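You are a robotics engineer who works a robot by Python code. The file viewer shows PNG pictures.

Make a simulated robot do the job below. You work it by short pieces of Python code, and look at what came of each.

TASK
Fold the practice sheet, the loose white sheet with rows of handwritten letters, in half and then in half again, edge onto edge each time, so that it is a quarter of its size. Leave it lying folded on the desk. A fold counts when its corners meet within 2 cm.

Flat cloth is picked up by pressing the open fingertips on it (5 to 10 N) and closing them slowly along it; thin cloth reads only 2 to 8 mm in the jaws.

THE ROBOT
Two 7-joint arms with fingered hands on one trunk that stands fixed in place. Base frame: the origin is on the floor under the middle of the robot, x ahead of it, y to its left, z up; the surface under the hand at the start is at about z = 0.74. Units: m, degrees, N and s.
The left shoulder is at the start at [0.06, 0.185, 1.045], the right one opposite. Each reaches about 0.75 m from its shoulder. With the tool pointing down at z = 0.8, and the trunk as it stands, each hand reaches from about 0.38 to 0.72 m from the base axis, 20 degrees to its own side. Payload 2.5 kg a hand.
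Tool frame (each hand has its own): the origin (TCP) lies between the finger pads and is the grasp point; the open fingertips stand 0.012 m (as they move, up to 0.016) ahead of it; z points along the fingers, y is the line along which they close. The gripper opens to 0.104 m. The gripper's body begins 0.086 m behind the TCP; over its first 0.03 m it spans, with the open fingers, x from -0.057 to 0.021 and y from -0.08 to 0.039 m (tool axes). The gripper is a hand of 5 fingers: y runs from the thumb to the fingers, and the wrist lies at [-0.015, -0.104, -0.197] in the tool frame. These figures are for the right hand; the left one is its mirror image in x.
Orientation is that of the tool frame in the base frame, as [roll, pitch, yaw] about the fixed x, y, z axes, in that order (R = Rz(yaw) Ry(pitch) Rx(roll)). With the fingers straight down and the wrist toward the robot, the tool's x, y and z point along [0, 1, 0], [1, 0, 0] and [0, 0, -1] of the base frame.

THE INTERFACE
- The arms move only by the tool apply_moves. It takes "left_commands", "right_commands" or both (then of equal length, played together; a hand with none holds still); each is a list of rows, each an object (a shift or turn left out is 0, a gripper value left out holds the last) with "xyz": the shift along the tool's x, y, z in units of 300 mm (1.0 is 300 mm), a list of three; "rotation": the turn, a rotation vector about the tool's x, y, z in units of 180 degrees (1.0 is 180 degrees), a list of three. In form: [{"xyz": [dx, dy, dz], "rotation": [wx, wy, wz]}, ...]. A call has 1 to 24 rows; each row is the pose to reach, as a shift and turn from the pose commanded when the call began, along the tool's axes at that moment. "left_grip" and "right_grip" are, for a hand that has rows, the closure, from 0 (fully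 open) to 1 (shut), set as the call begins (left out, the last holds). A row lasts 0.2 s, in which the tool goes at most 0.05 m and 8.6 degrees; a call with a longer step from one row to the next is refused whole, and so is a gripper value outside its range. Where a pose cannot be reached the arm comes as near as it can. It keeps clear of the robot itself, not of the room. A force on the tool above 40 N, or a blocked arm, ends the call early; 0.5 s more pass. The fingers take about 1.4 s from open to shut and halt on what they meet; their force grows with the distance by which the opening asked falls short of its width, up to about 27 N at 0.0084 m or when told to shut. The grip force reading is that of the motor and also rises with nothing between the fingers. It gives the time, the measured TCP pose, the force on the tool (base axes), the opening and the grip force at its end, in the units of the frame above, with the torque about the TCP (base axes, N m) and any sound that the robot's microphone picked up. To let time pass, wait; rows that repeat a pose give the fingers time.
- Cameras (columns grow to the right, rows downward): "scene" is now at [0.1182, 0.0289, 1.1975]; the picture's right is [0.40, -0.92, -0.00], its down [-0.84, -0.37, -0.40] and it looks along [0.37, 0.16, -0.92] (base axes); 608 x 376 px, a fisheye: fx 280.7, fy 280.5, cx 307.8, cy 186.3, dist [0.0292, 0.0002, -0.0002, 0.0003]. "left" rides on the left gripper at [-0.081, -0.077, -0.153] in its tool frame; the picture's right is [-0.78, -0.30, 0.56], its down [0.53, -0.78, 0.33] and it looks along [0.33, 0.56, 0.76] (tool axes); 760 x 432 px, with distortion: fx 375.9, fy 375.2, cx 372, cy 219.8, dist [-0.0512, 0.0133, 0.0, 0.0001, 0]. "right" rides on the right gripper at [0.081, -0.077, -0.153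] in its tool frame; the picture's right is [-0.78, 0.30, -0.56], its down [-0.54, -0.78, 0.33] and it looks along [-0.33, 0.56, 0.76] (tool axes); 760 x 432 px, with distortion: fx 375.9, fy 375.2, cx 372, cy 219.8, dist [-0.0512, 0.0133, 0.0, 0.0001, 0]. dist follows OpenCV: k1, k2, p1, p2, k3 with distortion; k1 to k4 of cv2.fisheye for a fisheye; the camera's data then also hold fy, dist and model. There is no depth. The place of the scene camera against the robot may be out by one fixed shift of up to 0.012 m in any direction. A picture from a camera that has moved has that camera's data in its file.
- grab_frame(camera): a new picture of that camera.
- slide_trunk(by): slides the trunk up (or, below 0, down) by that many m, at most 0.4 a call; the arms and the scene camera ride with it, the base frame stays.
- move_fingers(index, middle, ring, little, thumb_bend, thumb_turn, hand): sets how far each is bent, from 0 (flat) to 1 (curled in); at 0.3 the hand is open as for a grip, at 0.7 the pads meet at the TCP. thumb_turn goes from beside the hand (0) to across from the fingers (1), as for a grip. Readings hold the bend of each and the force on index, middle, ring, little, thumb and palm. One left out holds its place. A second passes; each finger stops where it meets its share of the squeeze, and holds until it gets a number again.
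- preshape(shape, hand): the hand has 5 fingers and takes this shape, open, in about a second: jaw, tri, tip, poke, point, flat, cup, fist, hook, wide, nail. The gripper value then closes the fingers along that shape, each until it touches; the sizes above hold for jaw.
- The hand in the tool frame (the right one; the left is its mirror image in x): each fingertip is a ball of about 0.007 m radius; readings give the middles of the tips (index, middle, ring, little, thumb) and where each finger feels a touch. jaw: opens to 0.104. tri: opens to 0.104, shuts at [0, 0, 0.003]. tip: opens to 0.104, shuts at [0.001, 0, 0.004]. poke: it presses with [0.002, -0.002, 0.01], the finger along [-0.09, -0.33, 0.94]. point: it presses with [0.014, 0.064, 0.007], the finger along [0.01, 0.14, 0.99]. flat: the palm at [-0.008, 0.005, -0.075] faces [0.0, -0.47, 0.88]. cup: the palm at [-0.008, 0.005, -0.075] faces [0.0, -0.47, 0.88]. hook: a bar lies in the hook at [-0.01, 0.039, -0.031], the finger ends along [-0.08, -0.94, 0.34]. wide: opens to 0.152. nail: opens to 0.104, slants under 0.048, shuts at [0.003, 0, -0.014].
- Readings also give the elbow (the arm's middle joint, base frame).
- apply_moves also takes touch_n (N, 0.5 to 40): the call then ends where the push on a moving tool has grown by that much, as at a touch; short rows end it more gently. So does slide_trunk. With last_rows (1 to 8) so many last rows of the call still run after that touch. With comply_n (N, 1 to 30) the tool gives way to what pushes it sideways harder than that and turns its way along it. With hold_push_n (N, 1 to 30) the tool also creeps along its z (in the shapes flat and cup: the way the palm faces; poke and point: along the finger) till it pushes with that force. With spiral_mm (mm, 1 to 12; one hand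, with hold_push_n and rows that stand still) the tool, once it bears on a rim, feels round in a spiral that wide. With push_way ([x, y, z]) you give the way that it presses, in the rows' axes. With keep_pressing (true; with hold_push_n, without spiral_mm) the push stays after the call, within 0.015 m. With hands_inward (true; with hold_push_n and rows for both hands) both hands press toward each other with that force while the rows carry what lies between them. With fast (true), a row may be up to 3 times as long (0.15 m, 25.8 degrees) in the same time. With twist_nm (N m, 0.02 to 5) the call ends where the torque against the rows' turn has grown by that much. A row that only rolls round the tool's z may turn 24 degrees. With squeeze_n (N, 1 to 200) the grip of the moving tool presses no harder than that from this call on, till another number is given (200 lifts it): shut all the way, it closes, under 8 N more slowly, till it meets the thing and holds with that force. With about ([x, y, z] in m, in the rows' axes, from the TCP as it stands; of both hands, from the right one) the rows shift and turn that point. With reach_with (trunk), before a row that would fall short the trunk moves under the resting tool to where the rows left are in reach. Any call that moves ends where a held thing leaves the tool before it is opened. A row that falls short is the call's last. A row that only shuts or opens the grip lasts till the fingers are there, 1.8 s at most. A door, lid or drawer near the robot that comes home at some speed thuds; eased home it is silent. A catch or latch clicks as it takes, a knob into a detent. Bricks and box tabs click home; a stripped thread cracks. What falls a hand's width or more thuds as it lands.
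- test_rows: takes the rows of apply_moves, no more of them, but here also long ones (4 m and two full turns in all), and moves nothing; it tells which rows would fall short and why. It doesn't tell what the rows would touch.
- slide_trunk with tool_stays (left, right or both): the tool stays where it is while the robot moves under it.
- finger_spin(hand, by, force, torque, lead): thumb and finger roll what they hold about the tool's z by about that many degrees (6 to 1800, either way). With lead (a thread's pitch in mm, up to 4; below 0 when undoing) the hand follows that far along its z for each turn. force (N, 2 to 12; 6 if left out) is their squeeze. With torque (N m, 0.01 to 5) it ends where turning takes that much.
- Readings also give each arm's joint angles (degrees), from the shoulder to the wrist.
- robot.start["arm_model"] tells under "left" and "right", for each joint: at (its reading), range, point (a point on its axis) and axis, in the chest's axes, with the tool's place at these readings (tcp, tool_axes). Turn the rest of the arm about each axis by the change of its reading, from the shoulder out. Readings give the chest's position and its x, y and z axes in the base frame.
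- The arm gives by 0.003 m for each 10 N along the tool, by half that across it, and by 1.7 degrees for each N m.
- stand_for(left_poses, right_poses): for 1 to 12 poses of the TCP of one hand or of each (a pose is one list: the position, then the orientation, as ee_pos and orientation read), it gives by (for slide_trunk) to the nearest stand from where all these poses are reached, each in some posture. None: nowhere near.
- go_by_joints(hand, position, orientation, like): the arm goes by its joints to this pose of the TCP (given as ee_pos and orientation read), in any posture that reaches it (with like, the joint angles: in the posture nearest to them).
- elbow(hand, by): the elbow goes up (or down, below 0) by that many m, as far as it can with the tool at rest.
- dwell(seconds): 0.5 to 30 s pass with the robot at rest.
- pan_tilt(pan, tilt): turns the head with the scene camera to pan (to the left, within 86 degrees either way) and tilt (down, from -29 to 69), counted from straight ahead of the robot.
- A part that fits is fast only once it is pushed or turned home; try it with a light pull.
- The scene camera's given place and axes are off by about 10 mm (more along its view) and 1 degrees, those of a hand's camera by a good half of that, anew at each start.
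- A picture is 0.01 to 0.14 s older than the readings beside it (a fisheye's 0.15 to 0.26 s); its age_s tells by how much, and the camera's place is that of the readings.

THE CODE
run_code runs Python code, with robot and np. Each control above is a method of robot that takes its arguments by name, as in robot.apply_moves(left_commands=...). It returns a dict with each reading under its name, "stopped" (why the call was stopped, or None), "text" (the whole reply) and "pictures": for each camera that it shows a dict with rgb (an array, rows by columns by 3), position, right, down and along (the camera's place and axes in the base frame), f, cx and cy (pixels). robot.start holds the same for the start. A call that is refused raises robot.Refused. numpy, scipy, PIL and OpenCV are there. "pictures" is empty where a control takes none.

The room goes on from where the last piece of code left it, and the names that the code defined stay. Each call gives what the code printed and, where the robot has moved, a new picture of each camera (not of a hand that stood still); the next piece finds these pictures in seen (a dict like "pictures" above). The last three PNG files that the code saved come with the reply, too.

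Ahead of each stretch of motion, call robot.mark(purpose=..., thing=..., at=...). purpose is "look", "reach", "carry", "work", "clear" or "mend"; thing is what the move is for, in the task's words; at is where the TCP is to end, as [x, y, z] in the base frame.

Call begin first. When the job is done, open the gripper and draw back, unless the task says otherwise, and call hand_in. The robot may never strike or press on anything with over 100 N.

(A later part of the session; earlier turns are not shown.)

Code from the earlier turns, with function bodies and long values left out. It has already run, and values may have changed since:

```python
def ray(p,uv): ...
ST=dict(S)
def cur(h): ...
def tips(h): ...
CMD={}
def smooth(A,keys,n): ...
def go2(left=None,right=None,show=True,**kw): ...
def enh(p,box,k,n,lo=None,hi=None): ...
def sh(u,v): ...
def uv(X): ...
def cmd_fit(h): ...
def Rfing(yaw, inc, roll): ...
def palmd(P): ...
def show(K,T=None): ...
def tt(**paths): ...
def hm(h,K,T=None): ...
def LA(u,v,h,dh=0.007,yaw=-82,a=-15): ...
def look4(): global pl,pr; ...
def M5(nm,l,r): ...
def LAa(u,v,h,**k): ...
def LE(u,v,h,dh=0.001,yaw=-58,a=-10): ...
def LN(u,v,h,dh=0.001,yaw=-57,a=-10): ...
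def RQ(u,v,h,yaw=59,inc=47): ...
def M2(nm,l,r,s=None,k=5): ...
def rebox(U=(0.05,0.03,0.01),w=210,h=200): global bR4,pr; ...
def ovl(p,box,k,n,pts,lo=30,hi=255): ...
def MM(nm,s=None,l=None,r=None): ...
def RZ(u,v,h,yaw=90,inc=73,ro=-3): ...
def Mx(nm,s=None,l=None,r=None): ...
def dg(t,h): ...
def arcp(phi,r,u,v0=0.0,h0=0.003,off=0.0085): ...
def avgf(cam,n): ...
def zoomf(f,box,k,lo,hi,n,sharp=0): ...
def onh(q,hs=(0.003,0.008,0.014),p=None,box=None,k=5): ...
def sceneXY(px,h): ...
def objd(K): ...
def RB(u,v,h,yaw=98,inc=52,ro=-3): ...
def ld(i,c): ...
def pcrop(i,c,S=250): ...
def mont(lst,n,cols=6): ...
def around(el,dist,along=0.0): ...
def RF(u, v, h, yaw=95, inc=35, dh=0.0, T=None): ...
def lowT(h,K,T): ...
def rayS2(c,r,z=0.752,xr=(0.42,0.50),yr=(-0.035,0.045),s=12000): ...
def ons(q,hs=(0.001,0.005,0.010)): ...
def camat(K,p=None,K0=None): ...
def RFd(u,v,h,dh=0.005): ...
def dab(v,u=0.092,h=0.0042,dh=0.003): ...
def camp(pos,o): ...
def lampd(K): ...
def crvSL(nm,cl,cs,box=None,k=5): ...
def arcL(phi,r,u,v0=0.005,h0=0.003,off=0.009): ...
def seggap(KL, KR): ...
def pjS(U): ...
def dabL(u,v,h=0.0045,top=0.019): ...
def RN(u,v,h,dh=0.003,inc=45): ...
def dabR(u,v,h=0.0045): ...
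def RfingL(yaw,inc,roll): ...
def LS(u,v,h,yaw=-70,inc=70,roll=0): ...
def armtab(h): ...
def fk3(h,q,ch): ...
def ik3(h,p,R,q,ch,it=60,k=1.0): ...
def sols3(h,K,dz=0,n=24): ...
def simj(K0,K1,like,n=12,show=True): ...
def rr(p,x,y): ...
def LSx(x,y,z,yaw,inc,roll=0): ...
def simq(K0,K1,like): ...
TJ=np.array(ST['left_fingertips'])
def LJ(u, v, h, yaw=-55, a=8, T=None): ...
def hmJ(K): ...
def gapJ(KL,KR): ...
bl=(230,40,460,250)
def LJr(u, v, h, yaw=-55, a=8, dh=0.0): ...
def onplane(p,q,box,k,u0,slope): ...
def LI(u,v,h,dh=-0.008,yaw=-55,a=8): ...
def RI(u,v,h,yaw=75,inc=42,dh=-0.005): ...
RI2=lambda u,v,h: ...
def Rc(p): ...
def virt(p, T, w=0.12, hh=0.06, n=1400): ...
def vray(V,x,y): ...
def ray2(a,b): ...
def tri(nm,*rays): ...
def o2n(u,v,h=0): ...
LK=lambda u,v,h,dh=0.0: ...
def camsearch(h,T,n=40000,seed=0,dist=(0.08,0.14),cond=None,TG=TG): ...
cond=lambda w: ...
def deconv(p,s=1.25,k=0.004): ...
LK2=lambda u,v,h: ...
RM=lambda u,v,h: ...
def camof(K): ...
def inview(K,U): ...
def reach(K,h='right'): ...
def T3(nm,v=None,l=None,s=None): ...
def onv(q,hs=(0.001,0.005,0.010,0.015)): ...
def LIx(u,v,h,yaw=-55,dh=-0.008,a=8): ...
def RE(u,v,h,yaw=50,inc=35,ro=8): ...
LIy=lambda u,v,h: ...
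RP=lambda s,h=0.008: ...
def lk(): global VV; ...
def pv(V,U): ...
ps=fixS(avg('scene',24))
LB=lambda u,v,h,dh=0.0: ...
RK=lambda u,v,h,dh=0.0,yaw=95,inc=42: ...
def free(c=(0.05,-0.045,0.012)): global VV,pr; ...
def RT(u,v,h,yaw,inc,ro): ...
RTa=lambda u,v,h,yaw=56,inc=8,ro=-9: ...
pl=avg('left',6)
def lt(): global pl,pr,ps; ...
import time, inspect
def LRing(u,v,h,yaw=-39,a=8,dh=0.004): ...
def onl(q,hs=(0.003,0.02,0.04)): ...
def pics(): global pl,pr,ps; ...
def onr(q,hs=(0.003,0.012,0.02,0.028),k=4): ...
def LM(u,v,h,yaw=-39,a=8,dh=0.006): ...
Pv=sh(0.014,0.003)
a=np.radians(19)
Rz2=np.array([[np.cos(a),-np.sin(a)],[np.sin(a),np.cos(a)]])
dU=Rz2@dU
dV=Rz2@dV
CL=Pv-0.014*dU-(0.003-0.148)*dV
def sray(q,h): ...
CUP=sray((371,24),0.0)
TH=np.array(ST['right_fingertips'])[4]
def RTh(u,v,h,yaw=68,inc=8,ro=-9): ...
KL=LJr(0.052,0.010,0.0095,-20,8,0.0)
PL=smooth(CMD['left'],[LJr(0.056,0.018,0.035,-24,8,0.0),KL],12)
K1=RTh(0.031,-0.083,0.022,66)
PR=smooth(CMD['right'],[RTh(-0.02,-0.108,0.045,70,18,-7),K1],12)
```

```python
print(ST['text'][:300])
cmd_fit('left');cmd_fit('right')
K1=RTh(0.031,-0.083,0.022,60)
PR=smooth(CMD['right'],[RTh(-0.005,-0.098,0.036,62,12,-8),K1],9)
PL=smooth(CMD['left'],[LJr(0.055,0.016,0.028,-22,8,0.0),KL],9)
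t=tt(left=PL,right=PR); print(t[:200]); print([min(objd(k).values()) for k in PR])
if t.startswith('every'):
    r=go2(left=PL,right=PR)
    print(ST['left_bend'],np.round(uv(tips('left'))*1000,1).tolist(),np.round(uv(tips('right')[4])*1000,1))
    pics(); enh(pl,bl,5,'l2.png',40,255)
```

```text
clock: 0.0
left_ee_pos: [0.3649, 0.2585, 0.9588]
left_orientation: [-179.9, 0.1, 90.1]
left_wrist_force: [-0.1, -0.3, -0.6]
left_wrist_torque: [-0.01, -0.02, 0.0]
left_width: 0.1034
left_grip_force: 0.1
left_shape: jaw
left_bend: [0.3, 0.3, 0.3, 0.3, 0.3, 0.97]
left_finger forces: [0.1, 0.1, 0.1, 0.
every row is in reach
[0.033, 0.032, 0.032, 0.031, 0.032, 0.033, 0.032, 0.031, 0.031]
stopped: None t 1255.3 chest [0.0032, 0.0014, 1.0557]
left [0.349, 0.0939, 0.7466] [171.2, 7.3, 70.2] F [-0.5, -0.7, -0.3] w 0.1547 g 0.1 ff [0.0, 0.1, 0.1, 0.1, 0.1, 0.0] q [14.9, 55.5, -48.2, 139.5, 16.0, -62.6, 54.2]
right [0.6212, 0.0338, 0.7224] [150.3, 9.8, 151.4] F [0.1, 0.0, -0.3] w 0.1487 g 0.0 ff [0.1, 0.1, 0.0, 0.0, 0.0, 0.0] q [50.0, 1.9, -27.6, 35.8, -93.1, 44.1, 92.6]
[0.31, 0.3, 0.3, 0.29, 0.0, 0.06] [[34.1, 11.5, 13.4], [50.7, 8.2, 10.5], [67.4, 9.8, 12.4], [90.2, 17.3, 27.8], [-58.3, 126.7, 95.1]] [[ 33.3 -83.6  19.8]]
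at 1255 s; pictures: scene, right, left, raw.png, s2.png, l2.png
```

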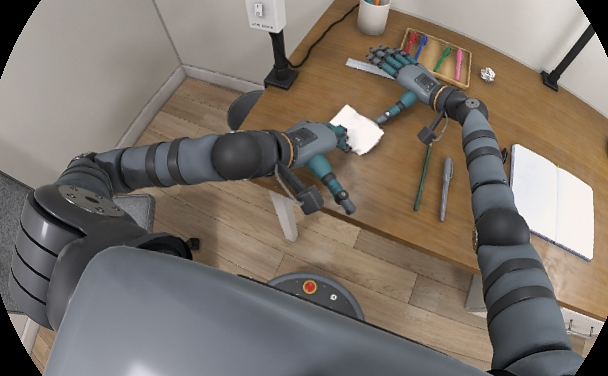

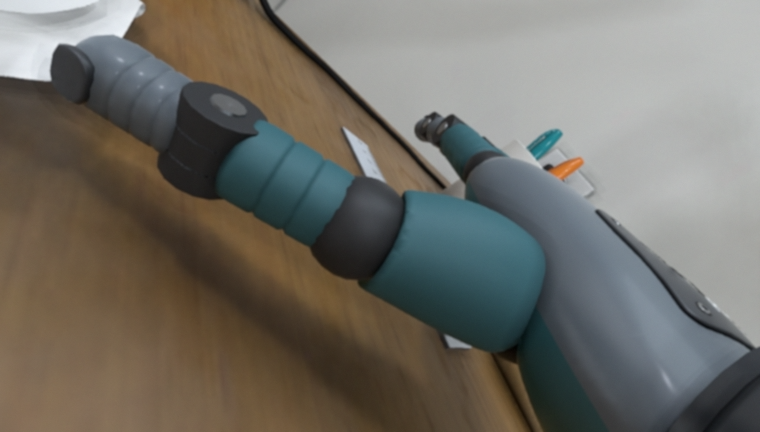

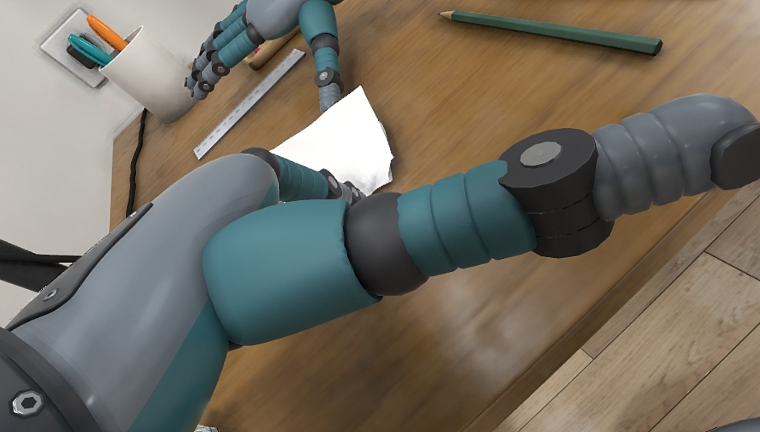

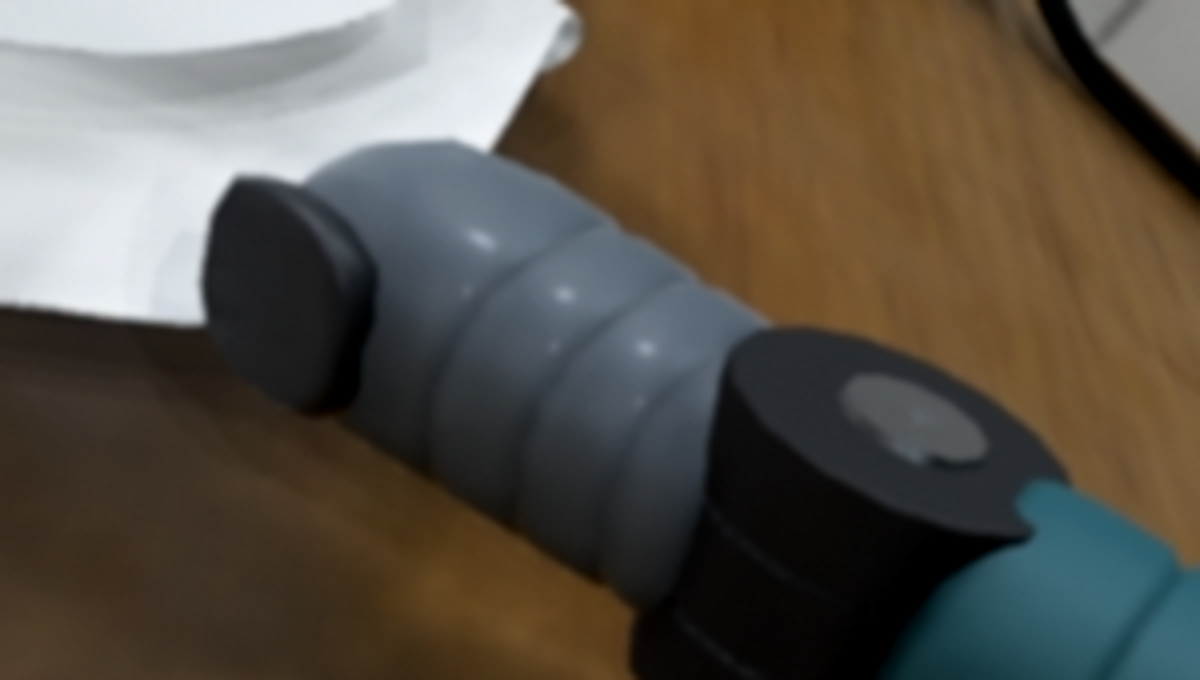

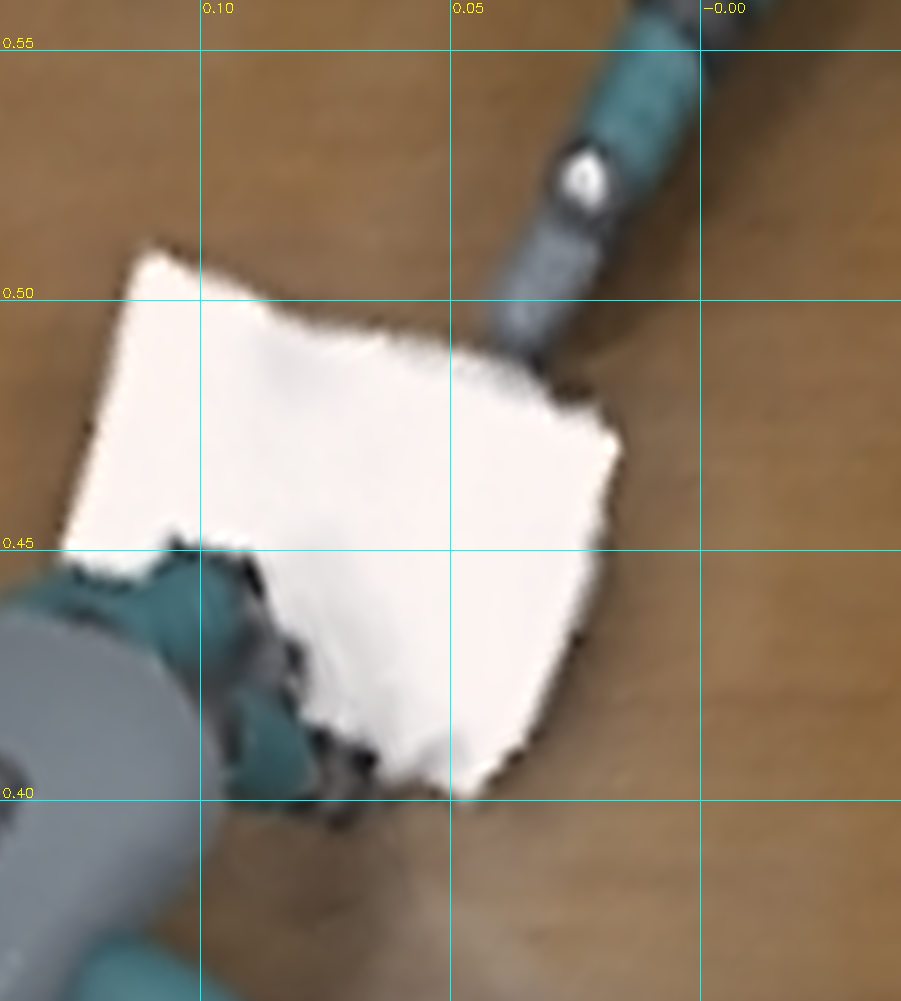

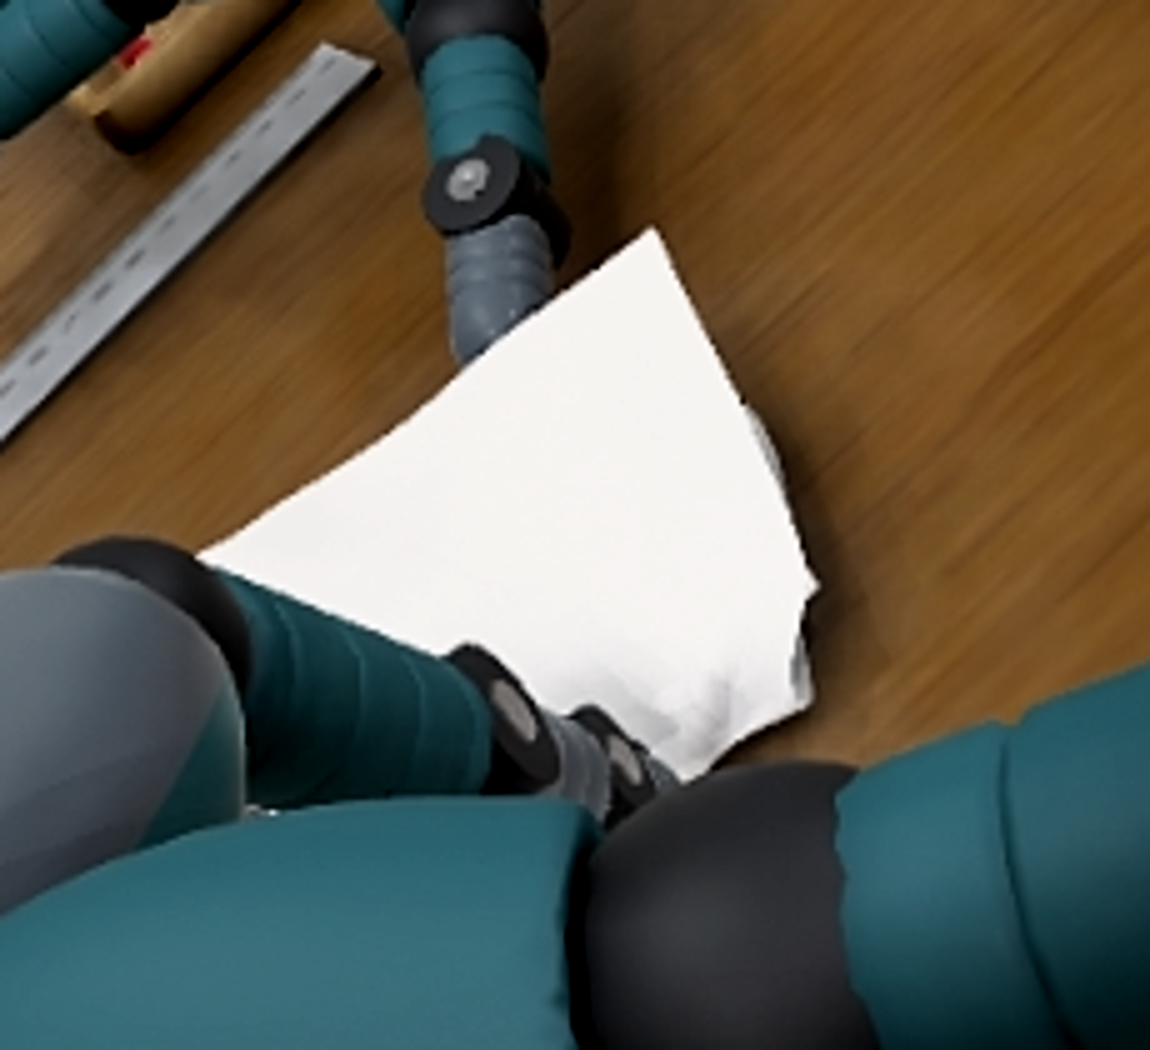

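```python
print(onr((200,55),(0.01,0.015,0.02)))
K2=RTh(0.029,-0.052,0.0225,60)
robot.mark(purpose='work',thing='practice sheet (thumb under the top layer as a fulcrum)',at=K2[0].tolist())
r=go2(right=smooth(CMD['right'],[RTh(0.029,-0.072,0.024,60),K2],7),touch_n=3)
print(np.round(uv(tips('right')[4])*1000,1))
pics(); enh(pl,bl,5,'l2.png',40,255)
```

```text
[[46, -60, 10], [37, -63, 15], [27, -66, 20]]
stopped: None t 1257.4 chest [0.003, 0.0014, 1.0557]
right [0.5895, 0.0395, 0.7228] [150.4, 9.8, 151.4] F [0.3, 0.4, 0.0] w 0.1489 g 0.0 ff [0.1, 0.0, 0.0, 0.0, 0.1, 0.0] q [41.6, 7.0, -32.1, 54.6, -99.5, 41.6, 106.4]
[[ 27.5 -51.9  20.3]]
at 1257 s; pictures: scene, right, raw.png, s2.png, l2.png
```

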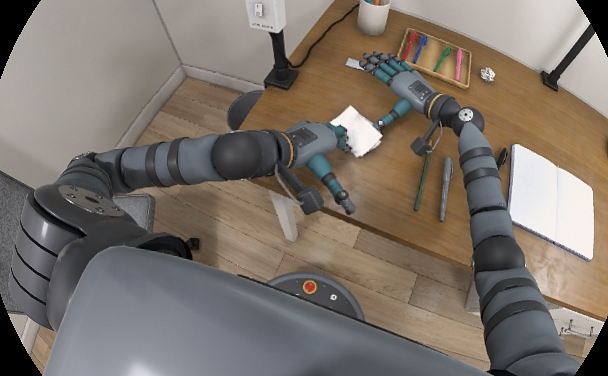

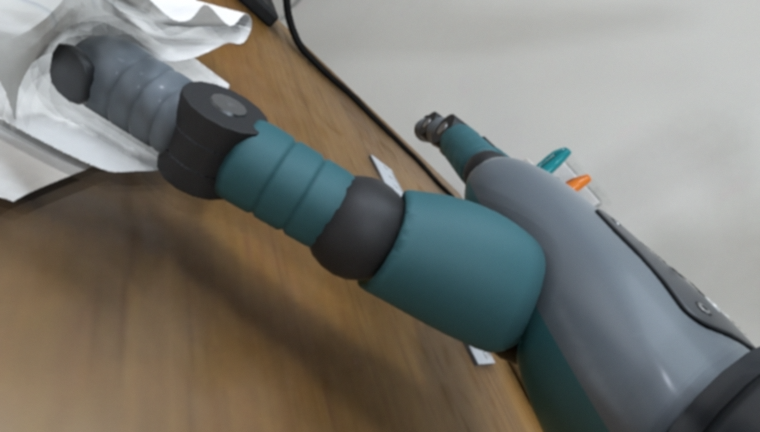

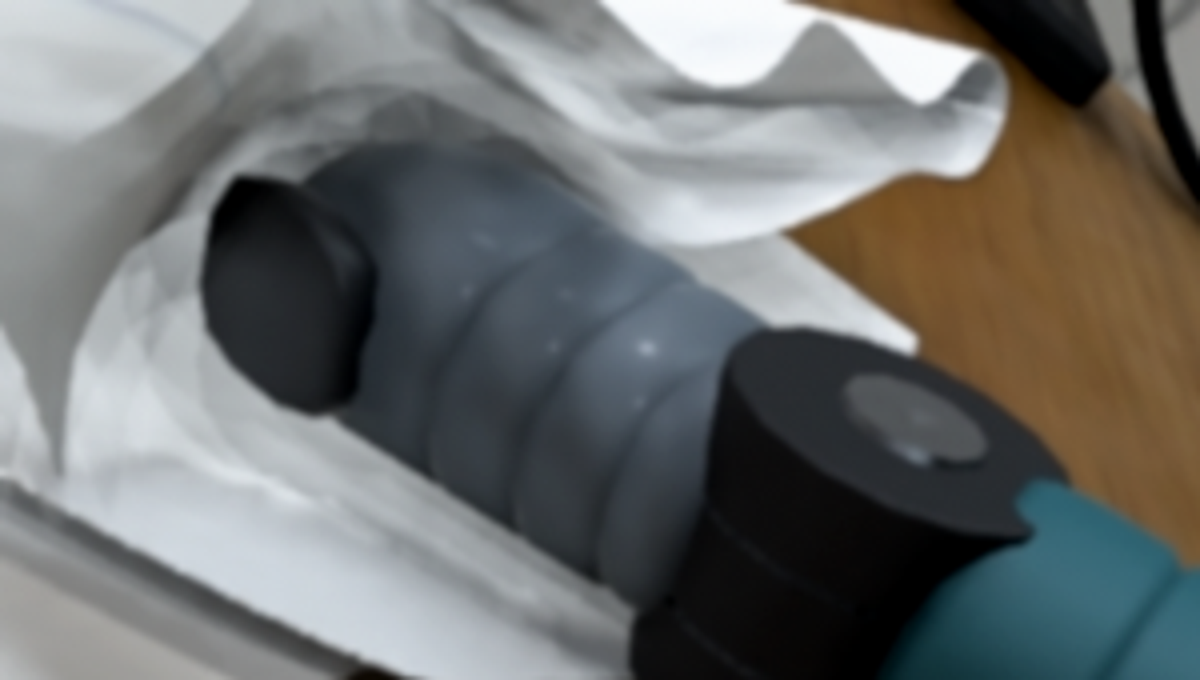

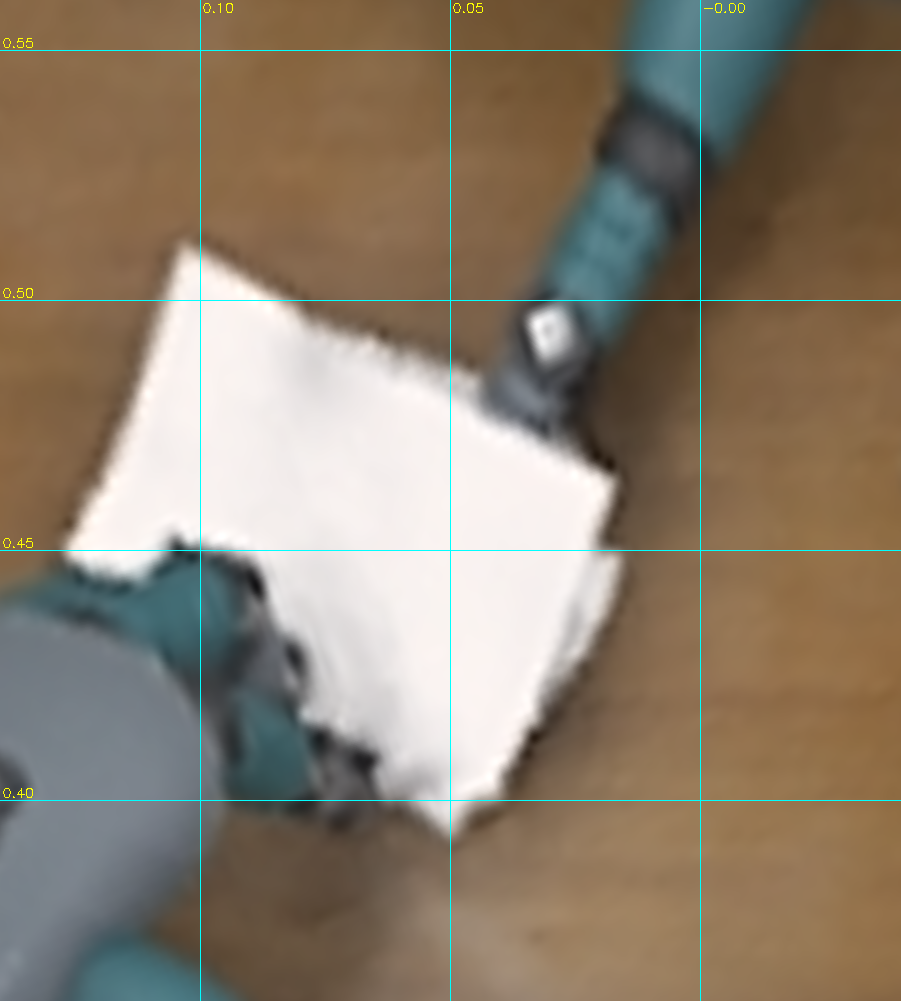

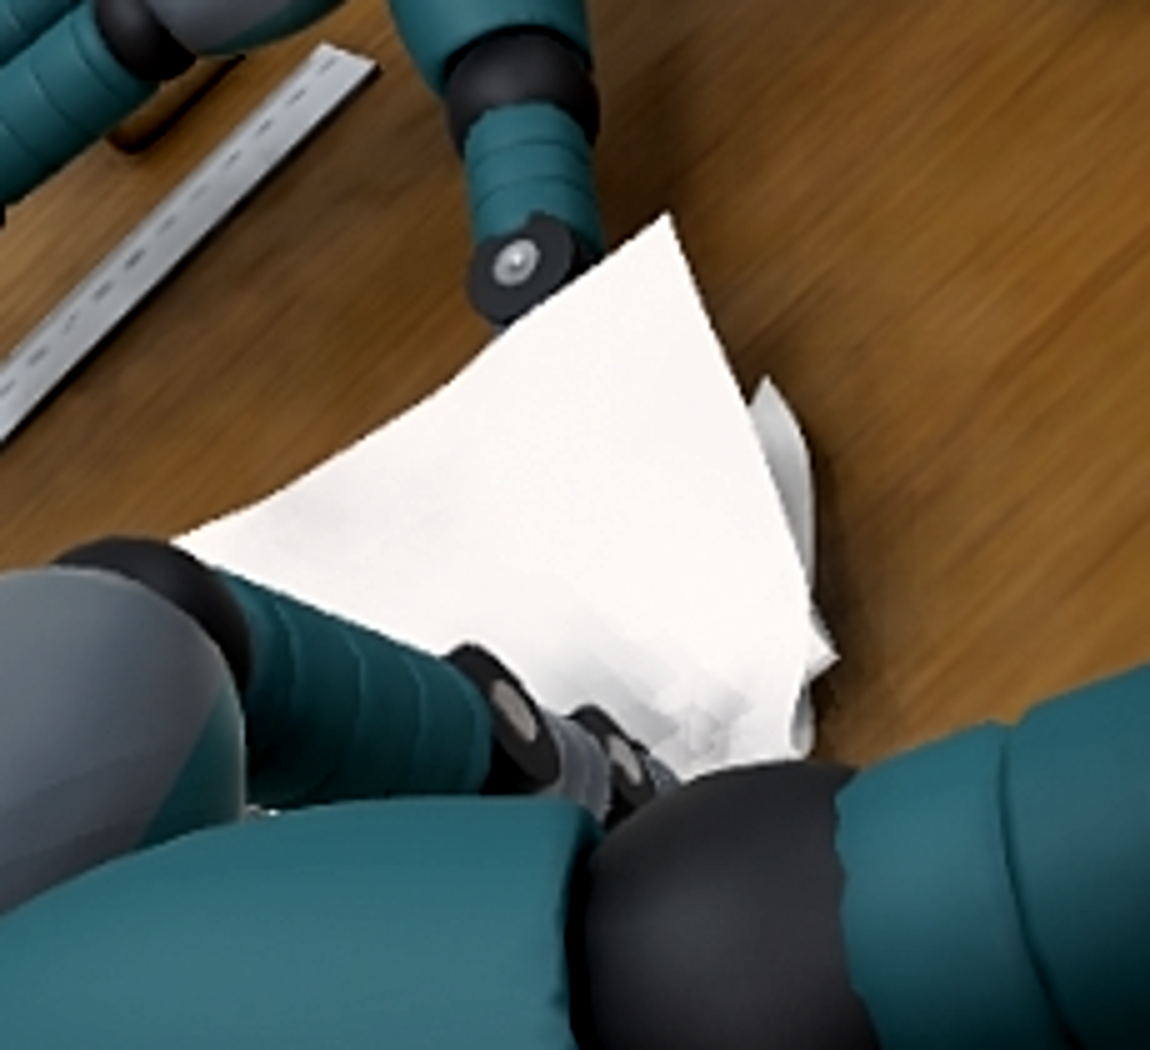

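```python
print(onr((55,470),(0.006,0.01,0.015,0.02)))
K3=RTh(0.029,-0.056,0.0155,60)
r=go2(right=smooth(CMD['right'],[RTh(0.029,-0.057,0.020,60),K3],5),touch_n=2)
print(np.round(uv(tips('right')[4])*1000,1))
pics(); enh(pl,bl,5,'l2.png',40,255); print(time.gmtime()[3:6])
```

```text
[[14, -43, 6], [9, -44, 10], [3, -46, 15], [-3, -47, 20]]
stopped: None t 1258.8 chest [0.003, 0.0014, 1.0557]
right [0.5937, 0.0388, 0.7179] [150.3, 9.7, 151.5] F [0.7, -0.4, 0.6] w 0.1489 g 0.1 ff [0.0, 0.0, 0.1, 0.0, 0.1, 0.0] q [42.3, 5.9, -31.3, 51.1, -97.8, 41.6, 103.0]
[[ 28.  -56.2  15.5]]
(20, 1, 4)
at 1259 s; pictures: scene, right, raw.png, s2.png, l2.png
```

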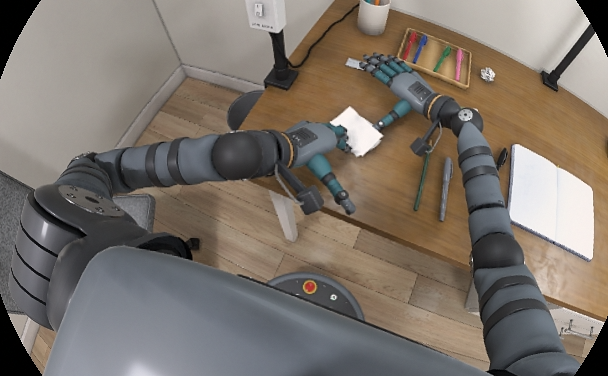

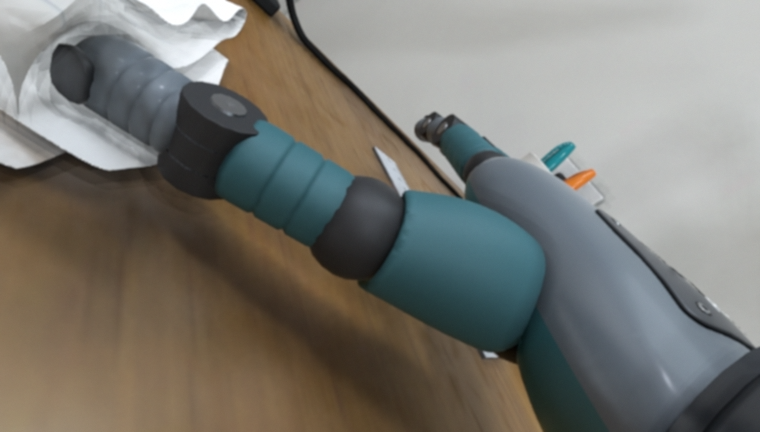

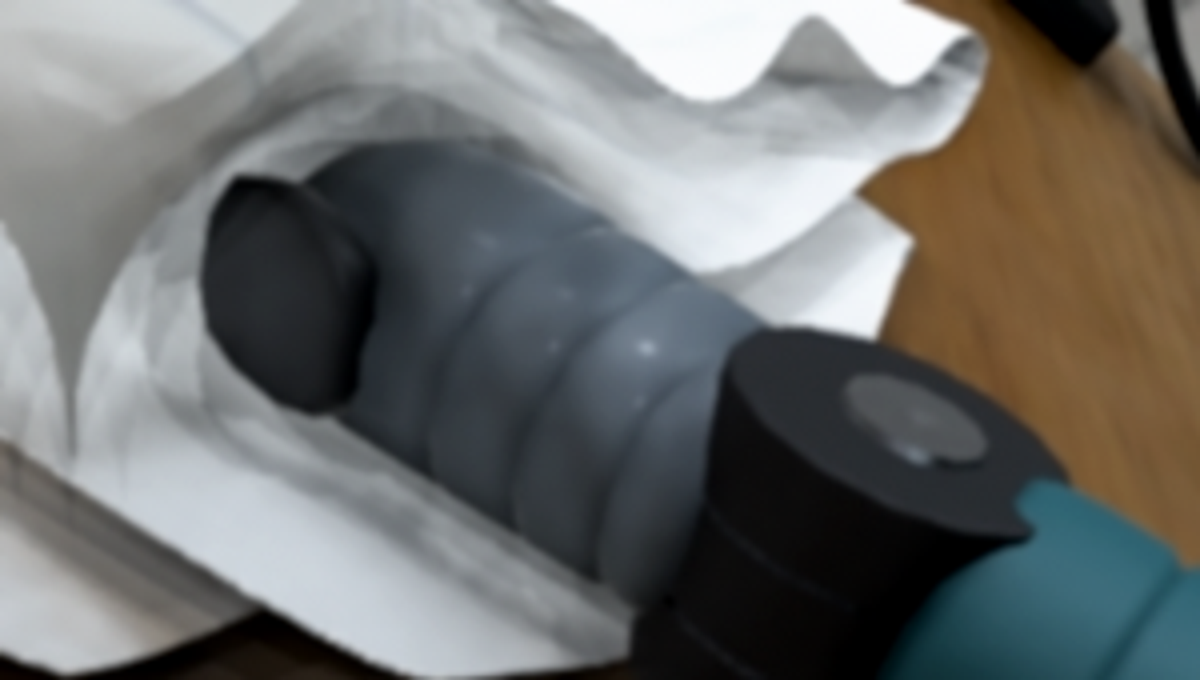

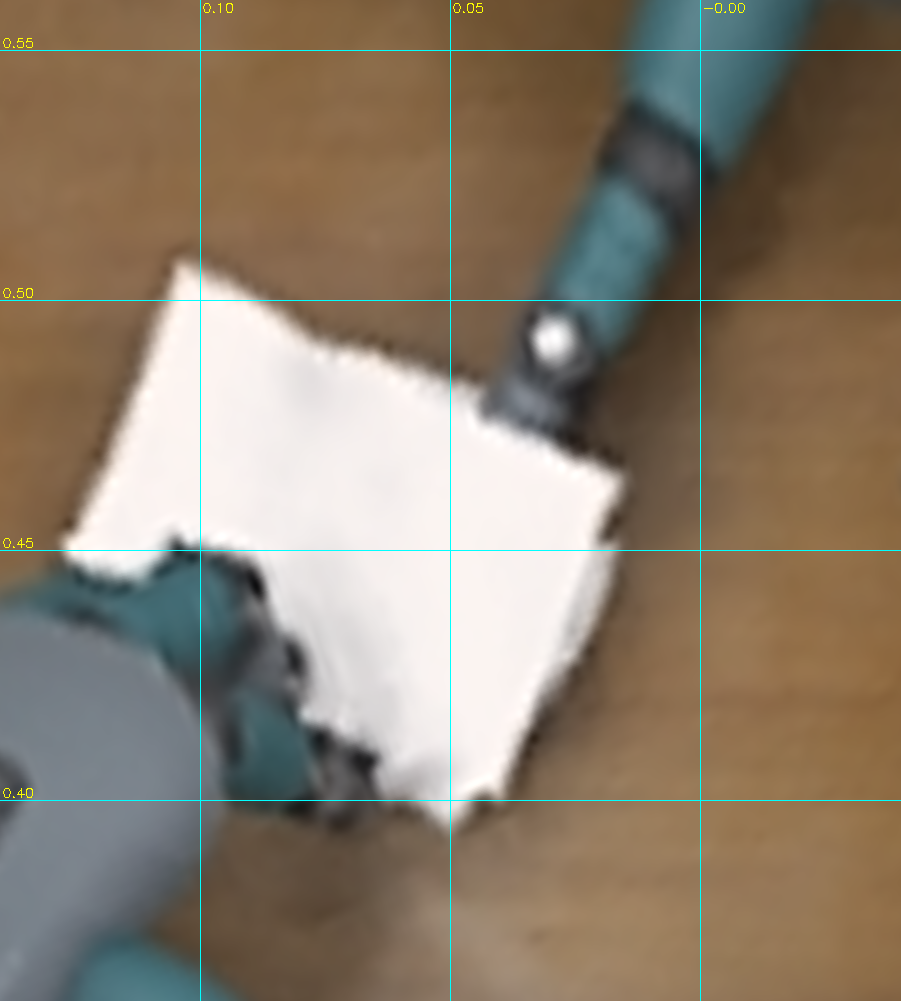

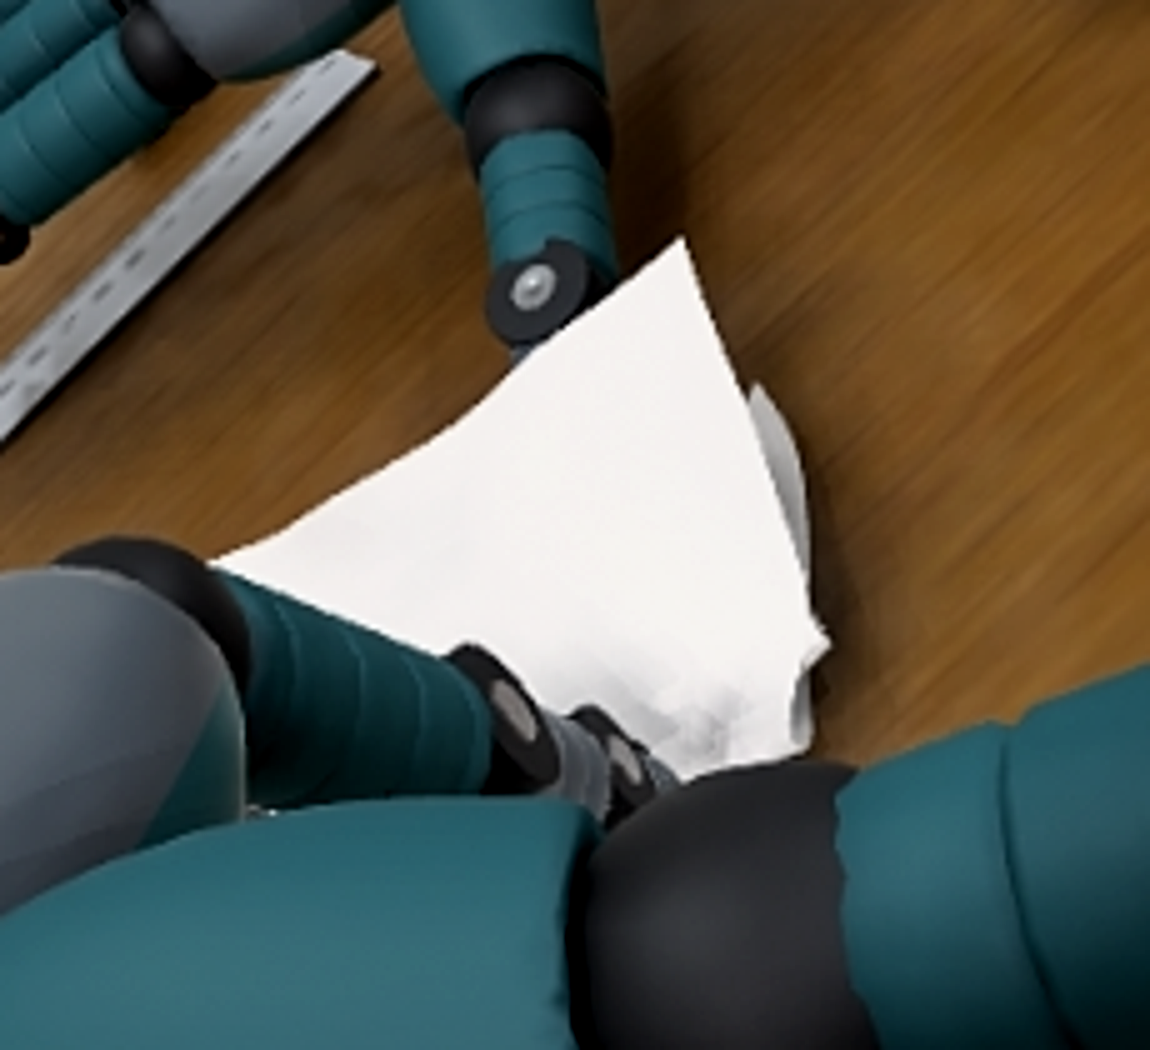

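```python
robot.mark(purpose='mend',thing='second layer of the practice sheet',at=RTh(0.020,-0.078,0.027,60)[0].tolist())
r=go2(right=smooth(CMD['right'],[RTh(0.029,-0.066,0.0155,60),RTh(0.028,-0.078,0.018,60),RTh(0.016,-0.083,0.028,60)],8))
print(np.round(uv(tips('right')[4])*1000,1))
pics(); enh(pl,bl,5,'l2.png',40,255)
```

```text
stopped: None t 1260.6 chest [0.0031, 0.0013, 1.0557]
right [0.6151, 0.0171, 0.7303] [150.3, 9.8, 151.4] F [-0.8, -0.2, 0.2] w 0.1489 g 0.0 ff [0.0, 0.0, 0.0, 0.0, 0.0, 0.0] q [47.5, 5.9, -29.1, 43.5, -93.9, 45.0, 97.7]
[[ 15.5 -83.7  27.7]]
at 1261 s; pictures: scene, right, raw.png, s2.png, l2.png
```

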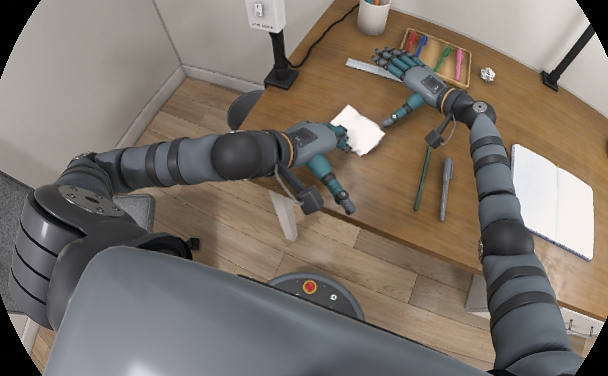

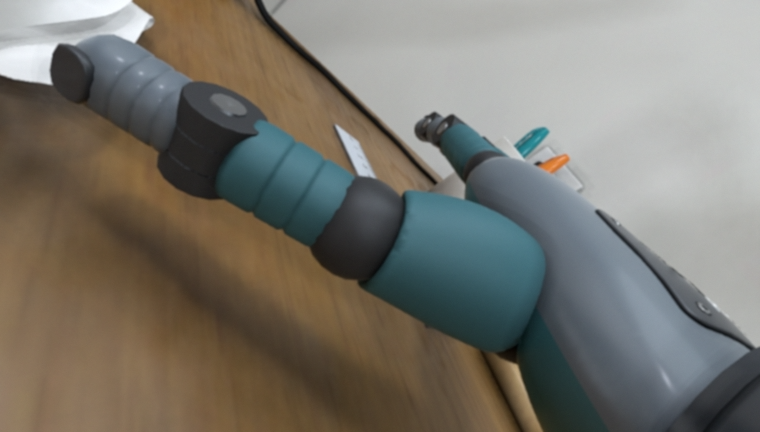

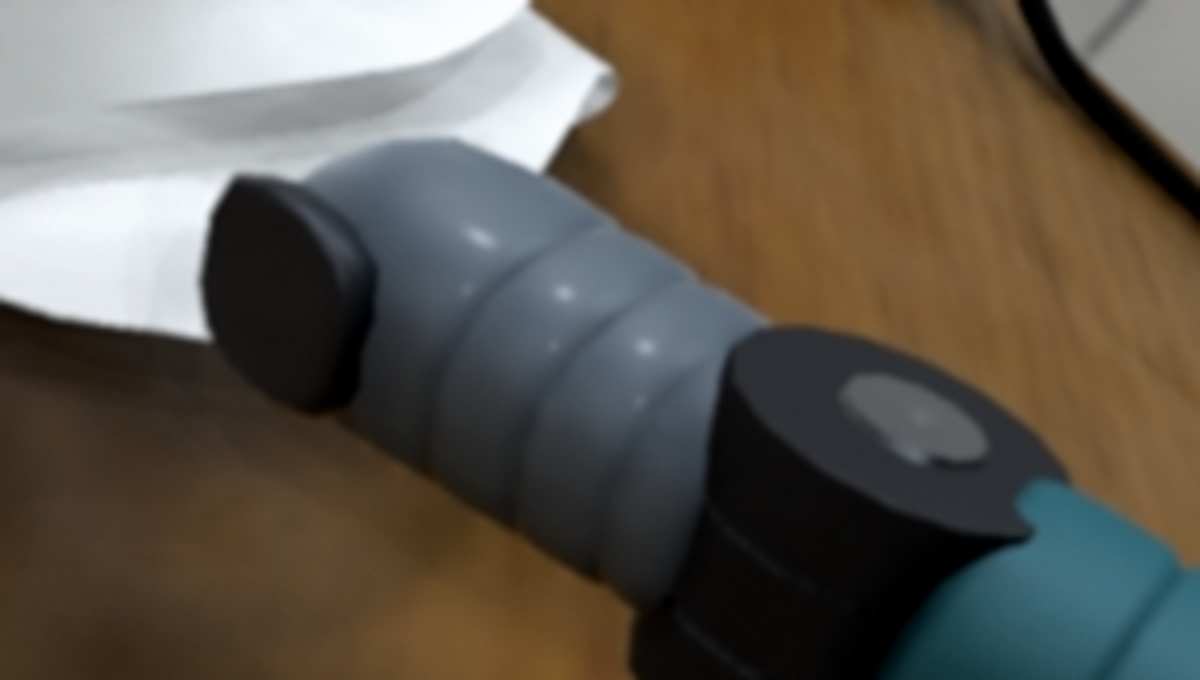

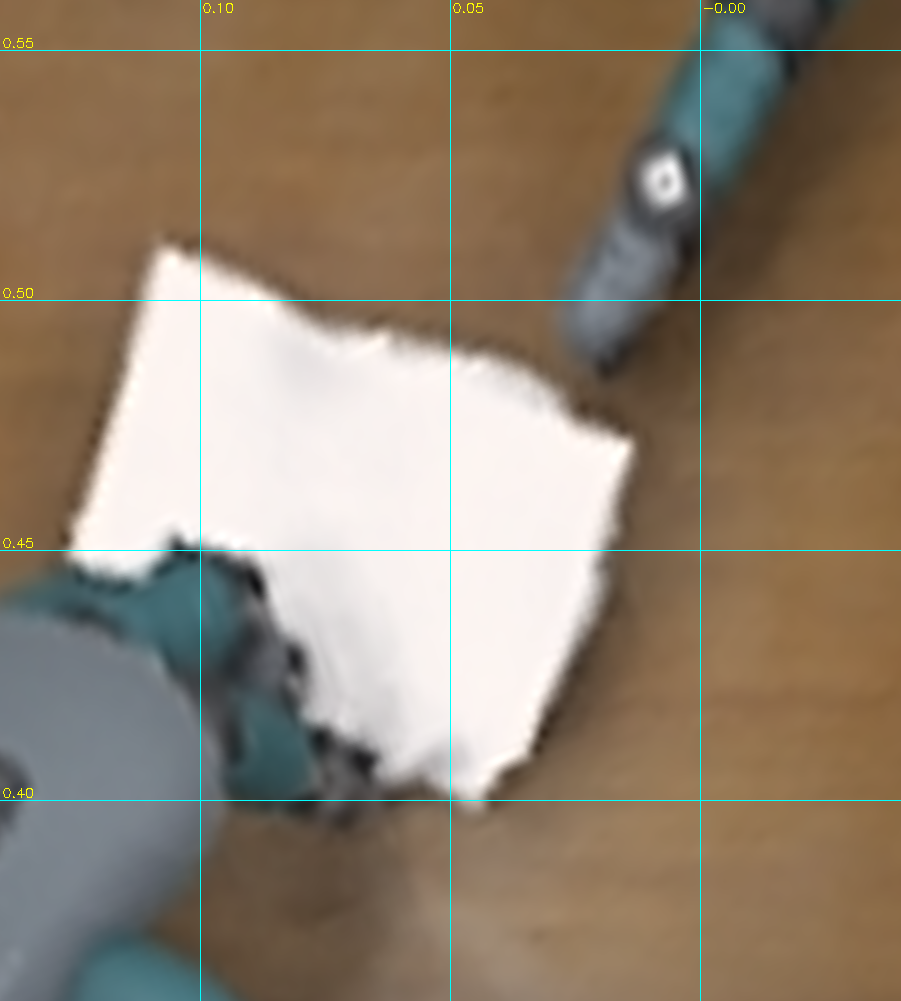

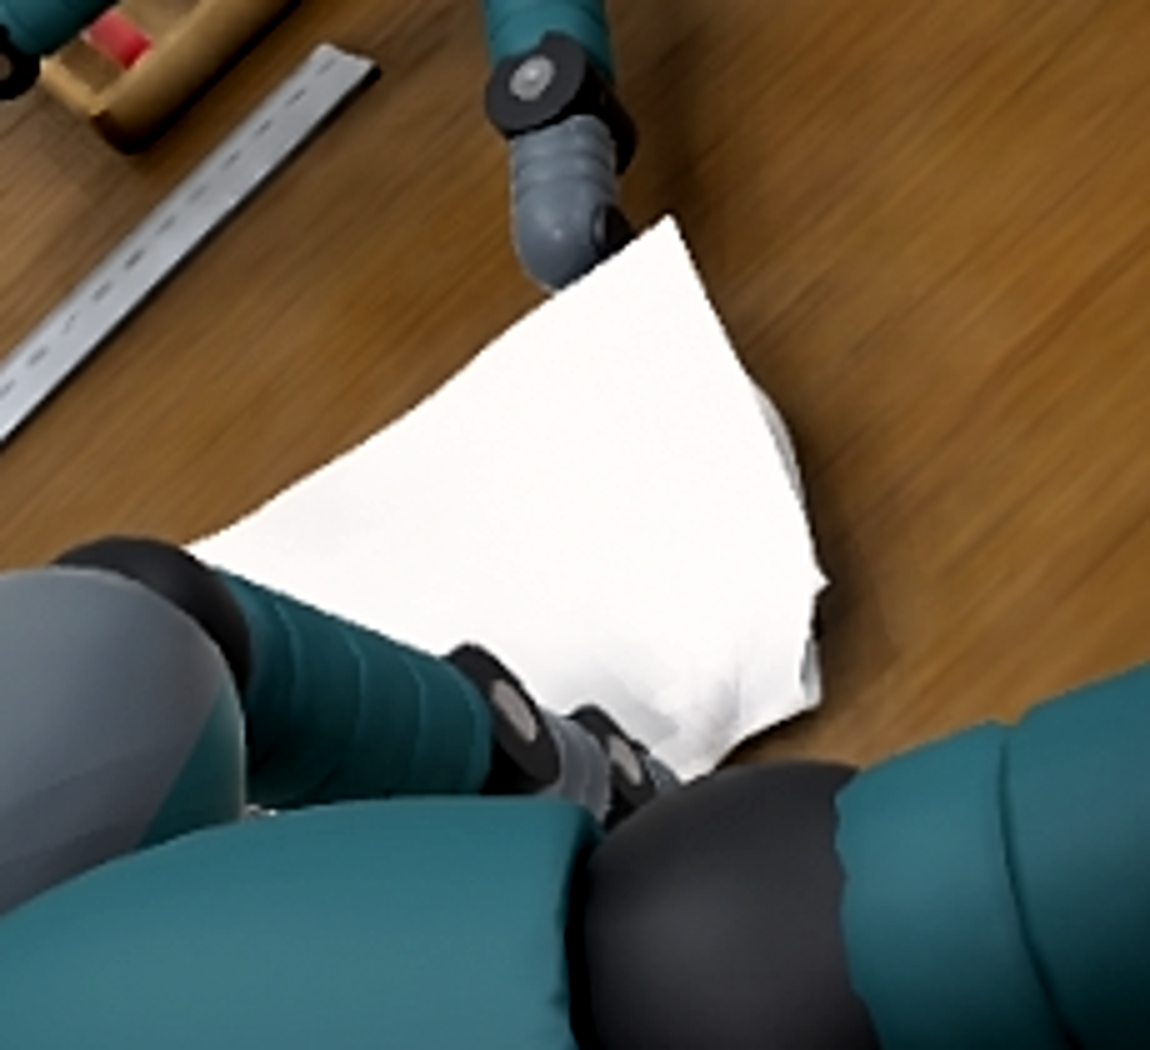

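```python
print(T3('LR',l=(670,213),s=(633,440)))
K2=RTh(0.024,-0.053,0.024,60)
robot.mark(purpose='work',thing='practice sheet (thumb under the top layer as a fulcrum)',at=K2[0].tolist())
r=go2(right=smooth(CMD['right'],[RTh(0.013,-0.068,0.028,60),RTh(0.016,-0.056,0.0285,60),K2],8),touch_n=3)
print(np.round(uv(tips('right')[4])*1000,1))
pics(); enh(pl,bl,5,'l2.png',40,255)
```

```text
LR [-2.0, -47.9, 42.5] [0.6, 0.6]
[ -2.0013 -47.8881  42.4913]
stopped: None t 1262.8 chest [0.003, 0.0014, 1.0557]
right [0.588, 0.0347, 0.7253] [150.4, 9.8, 151.4] F [0.3, -0.2, 0.3] w 0.1489 g 0.0 ff [0.1, 0.0, 0.0, 0.0, 0.1, 0.0] q [41.4, 8.2, -32.7, 56.0, -99.0, 41.7, 107.2]
[[ 22.5 -52.2  22.8]]
at 1263 s; pictures: scene, right, raw.png, s2.png, l2.png
```

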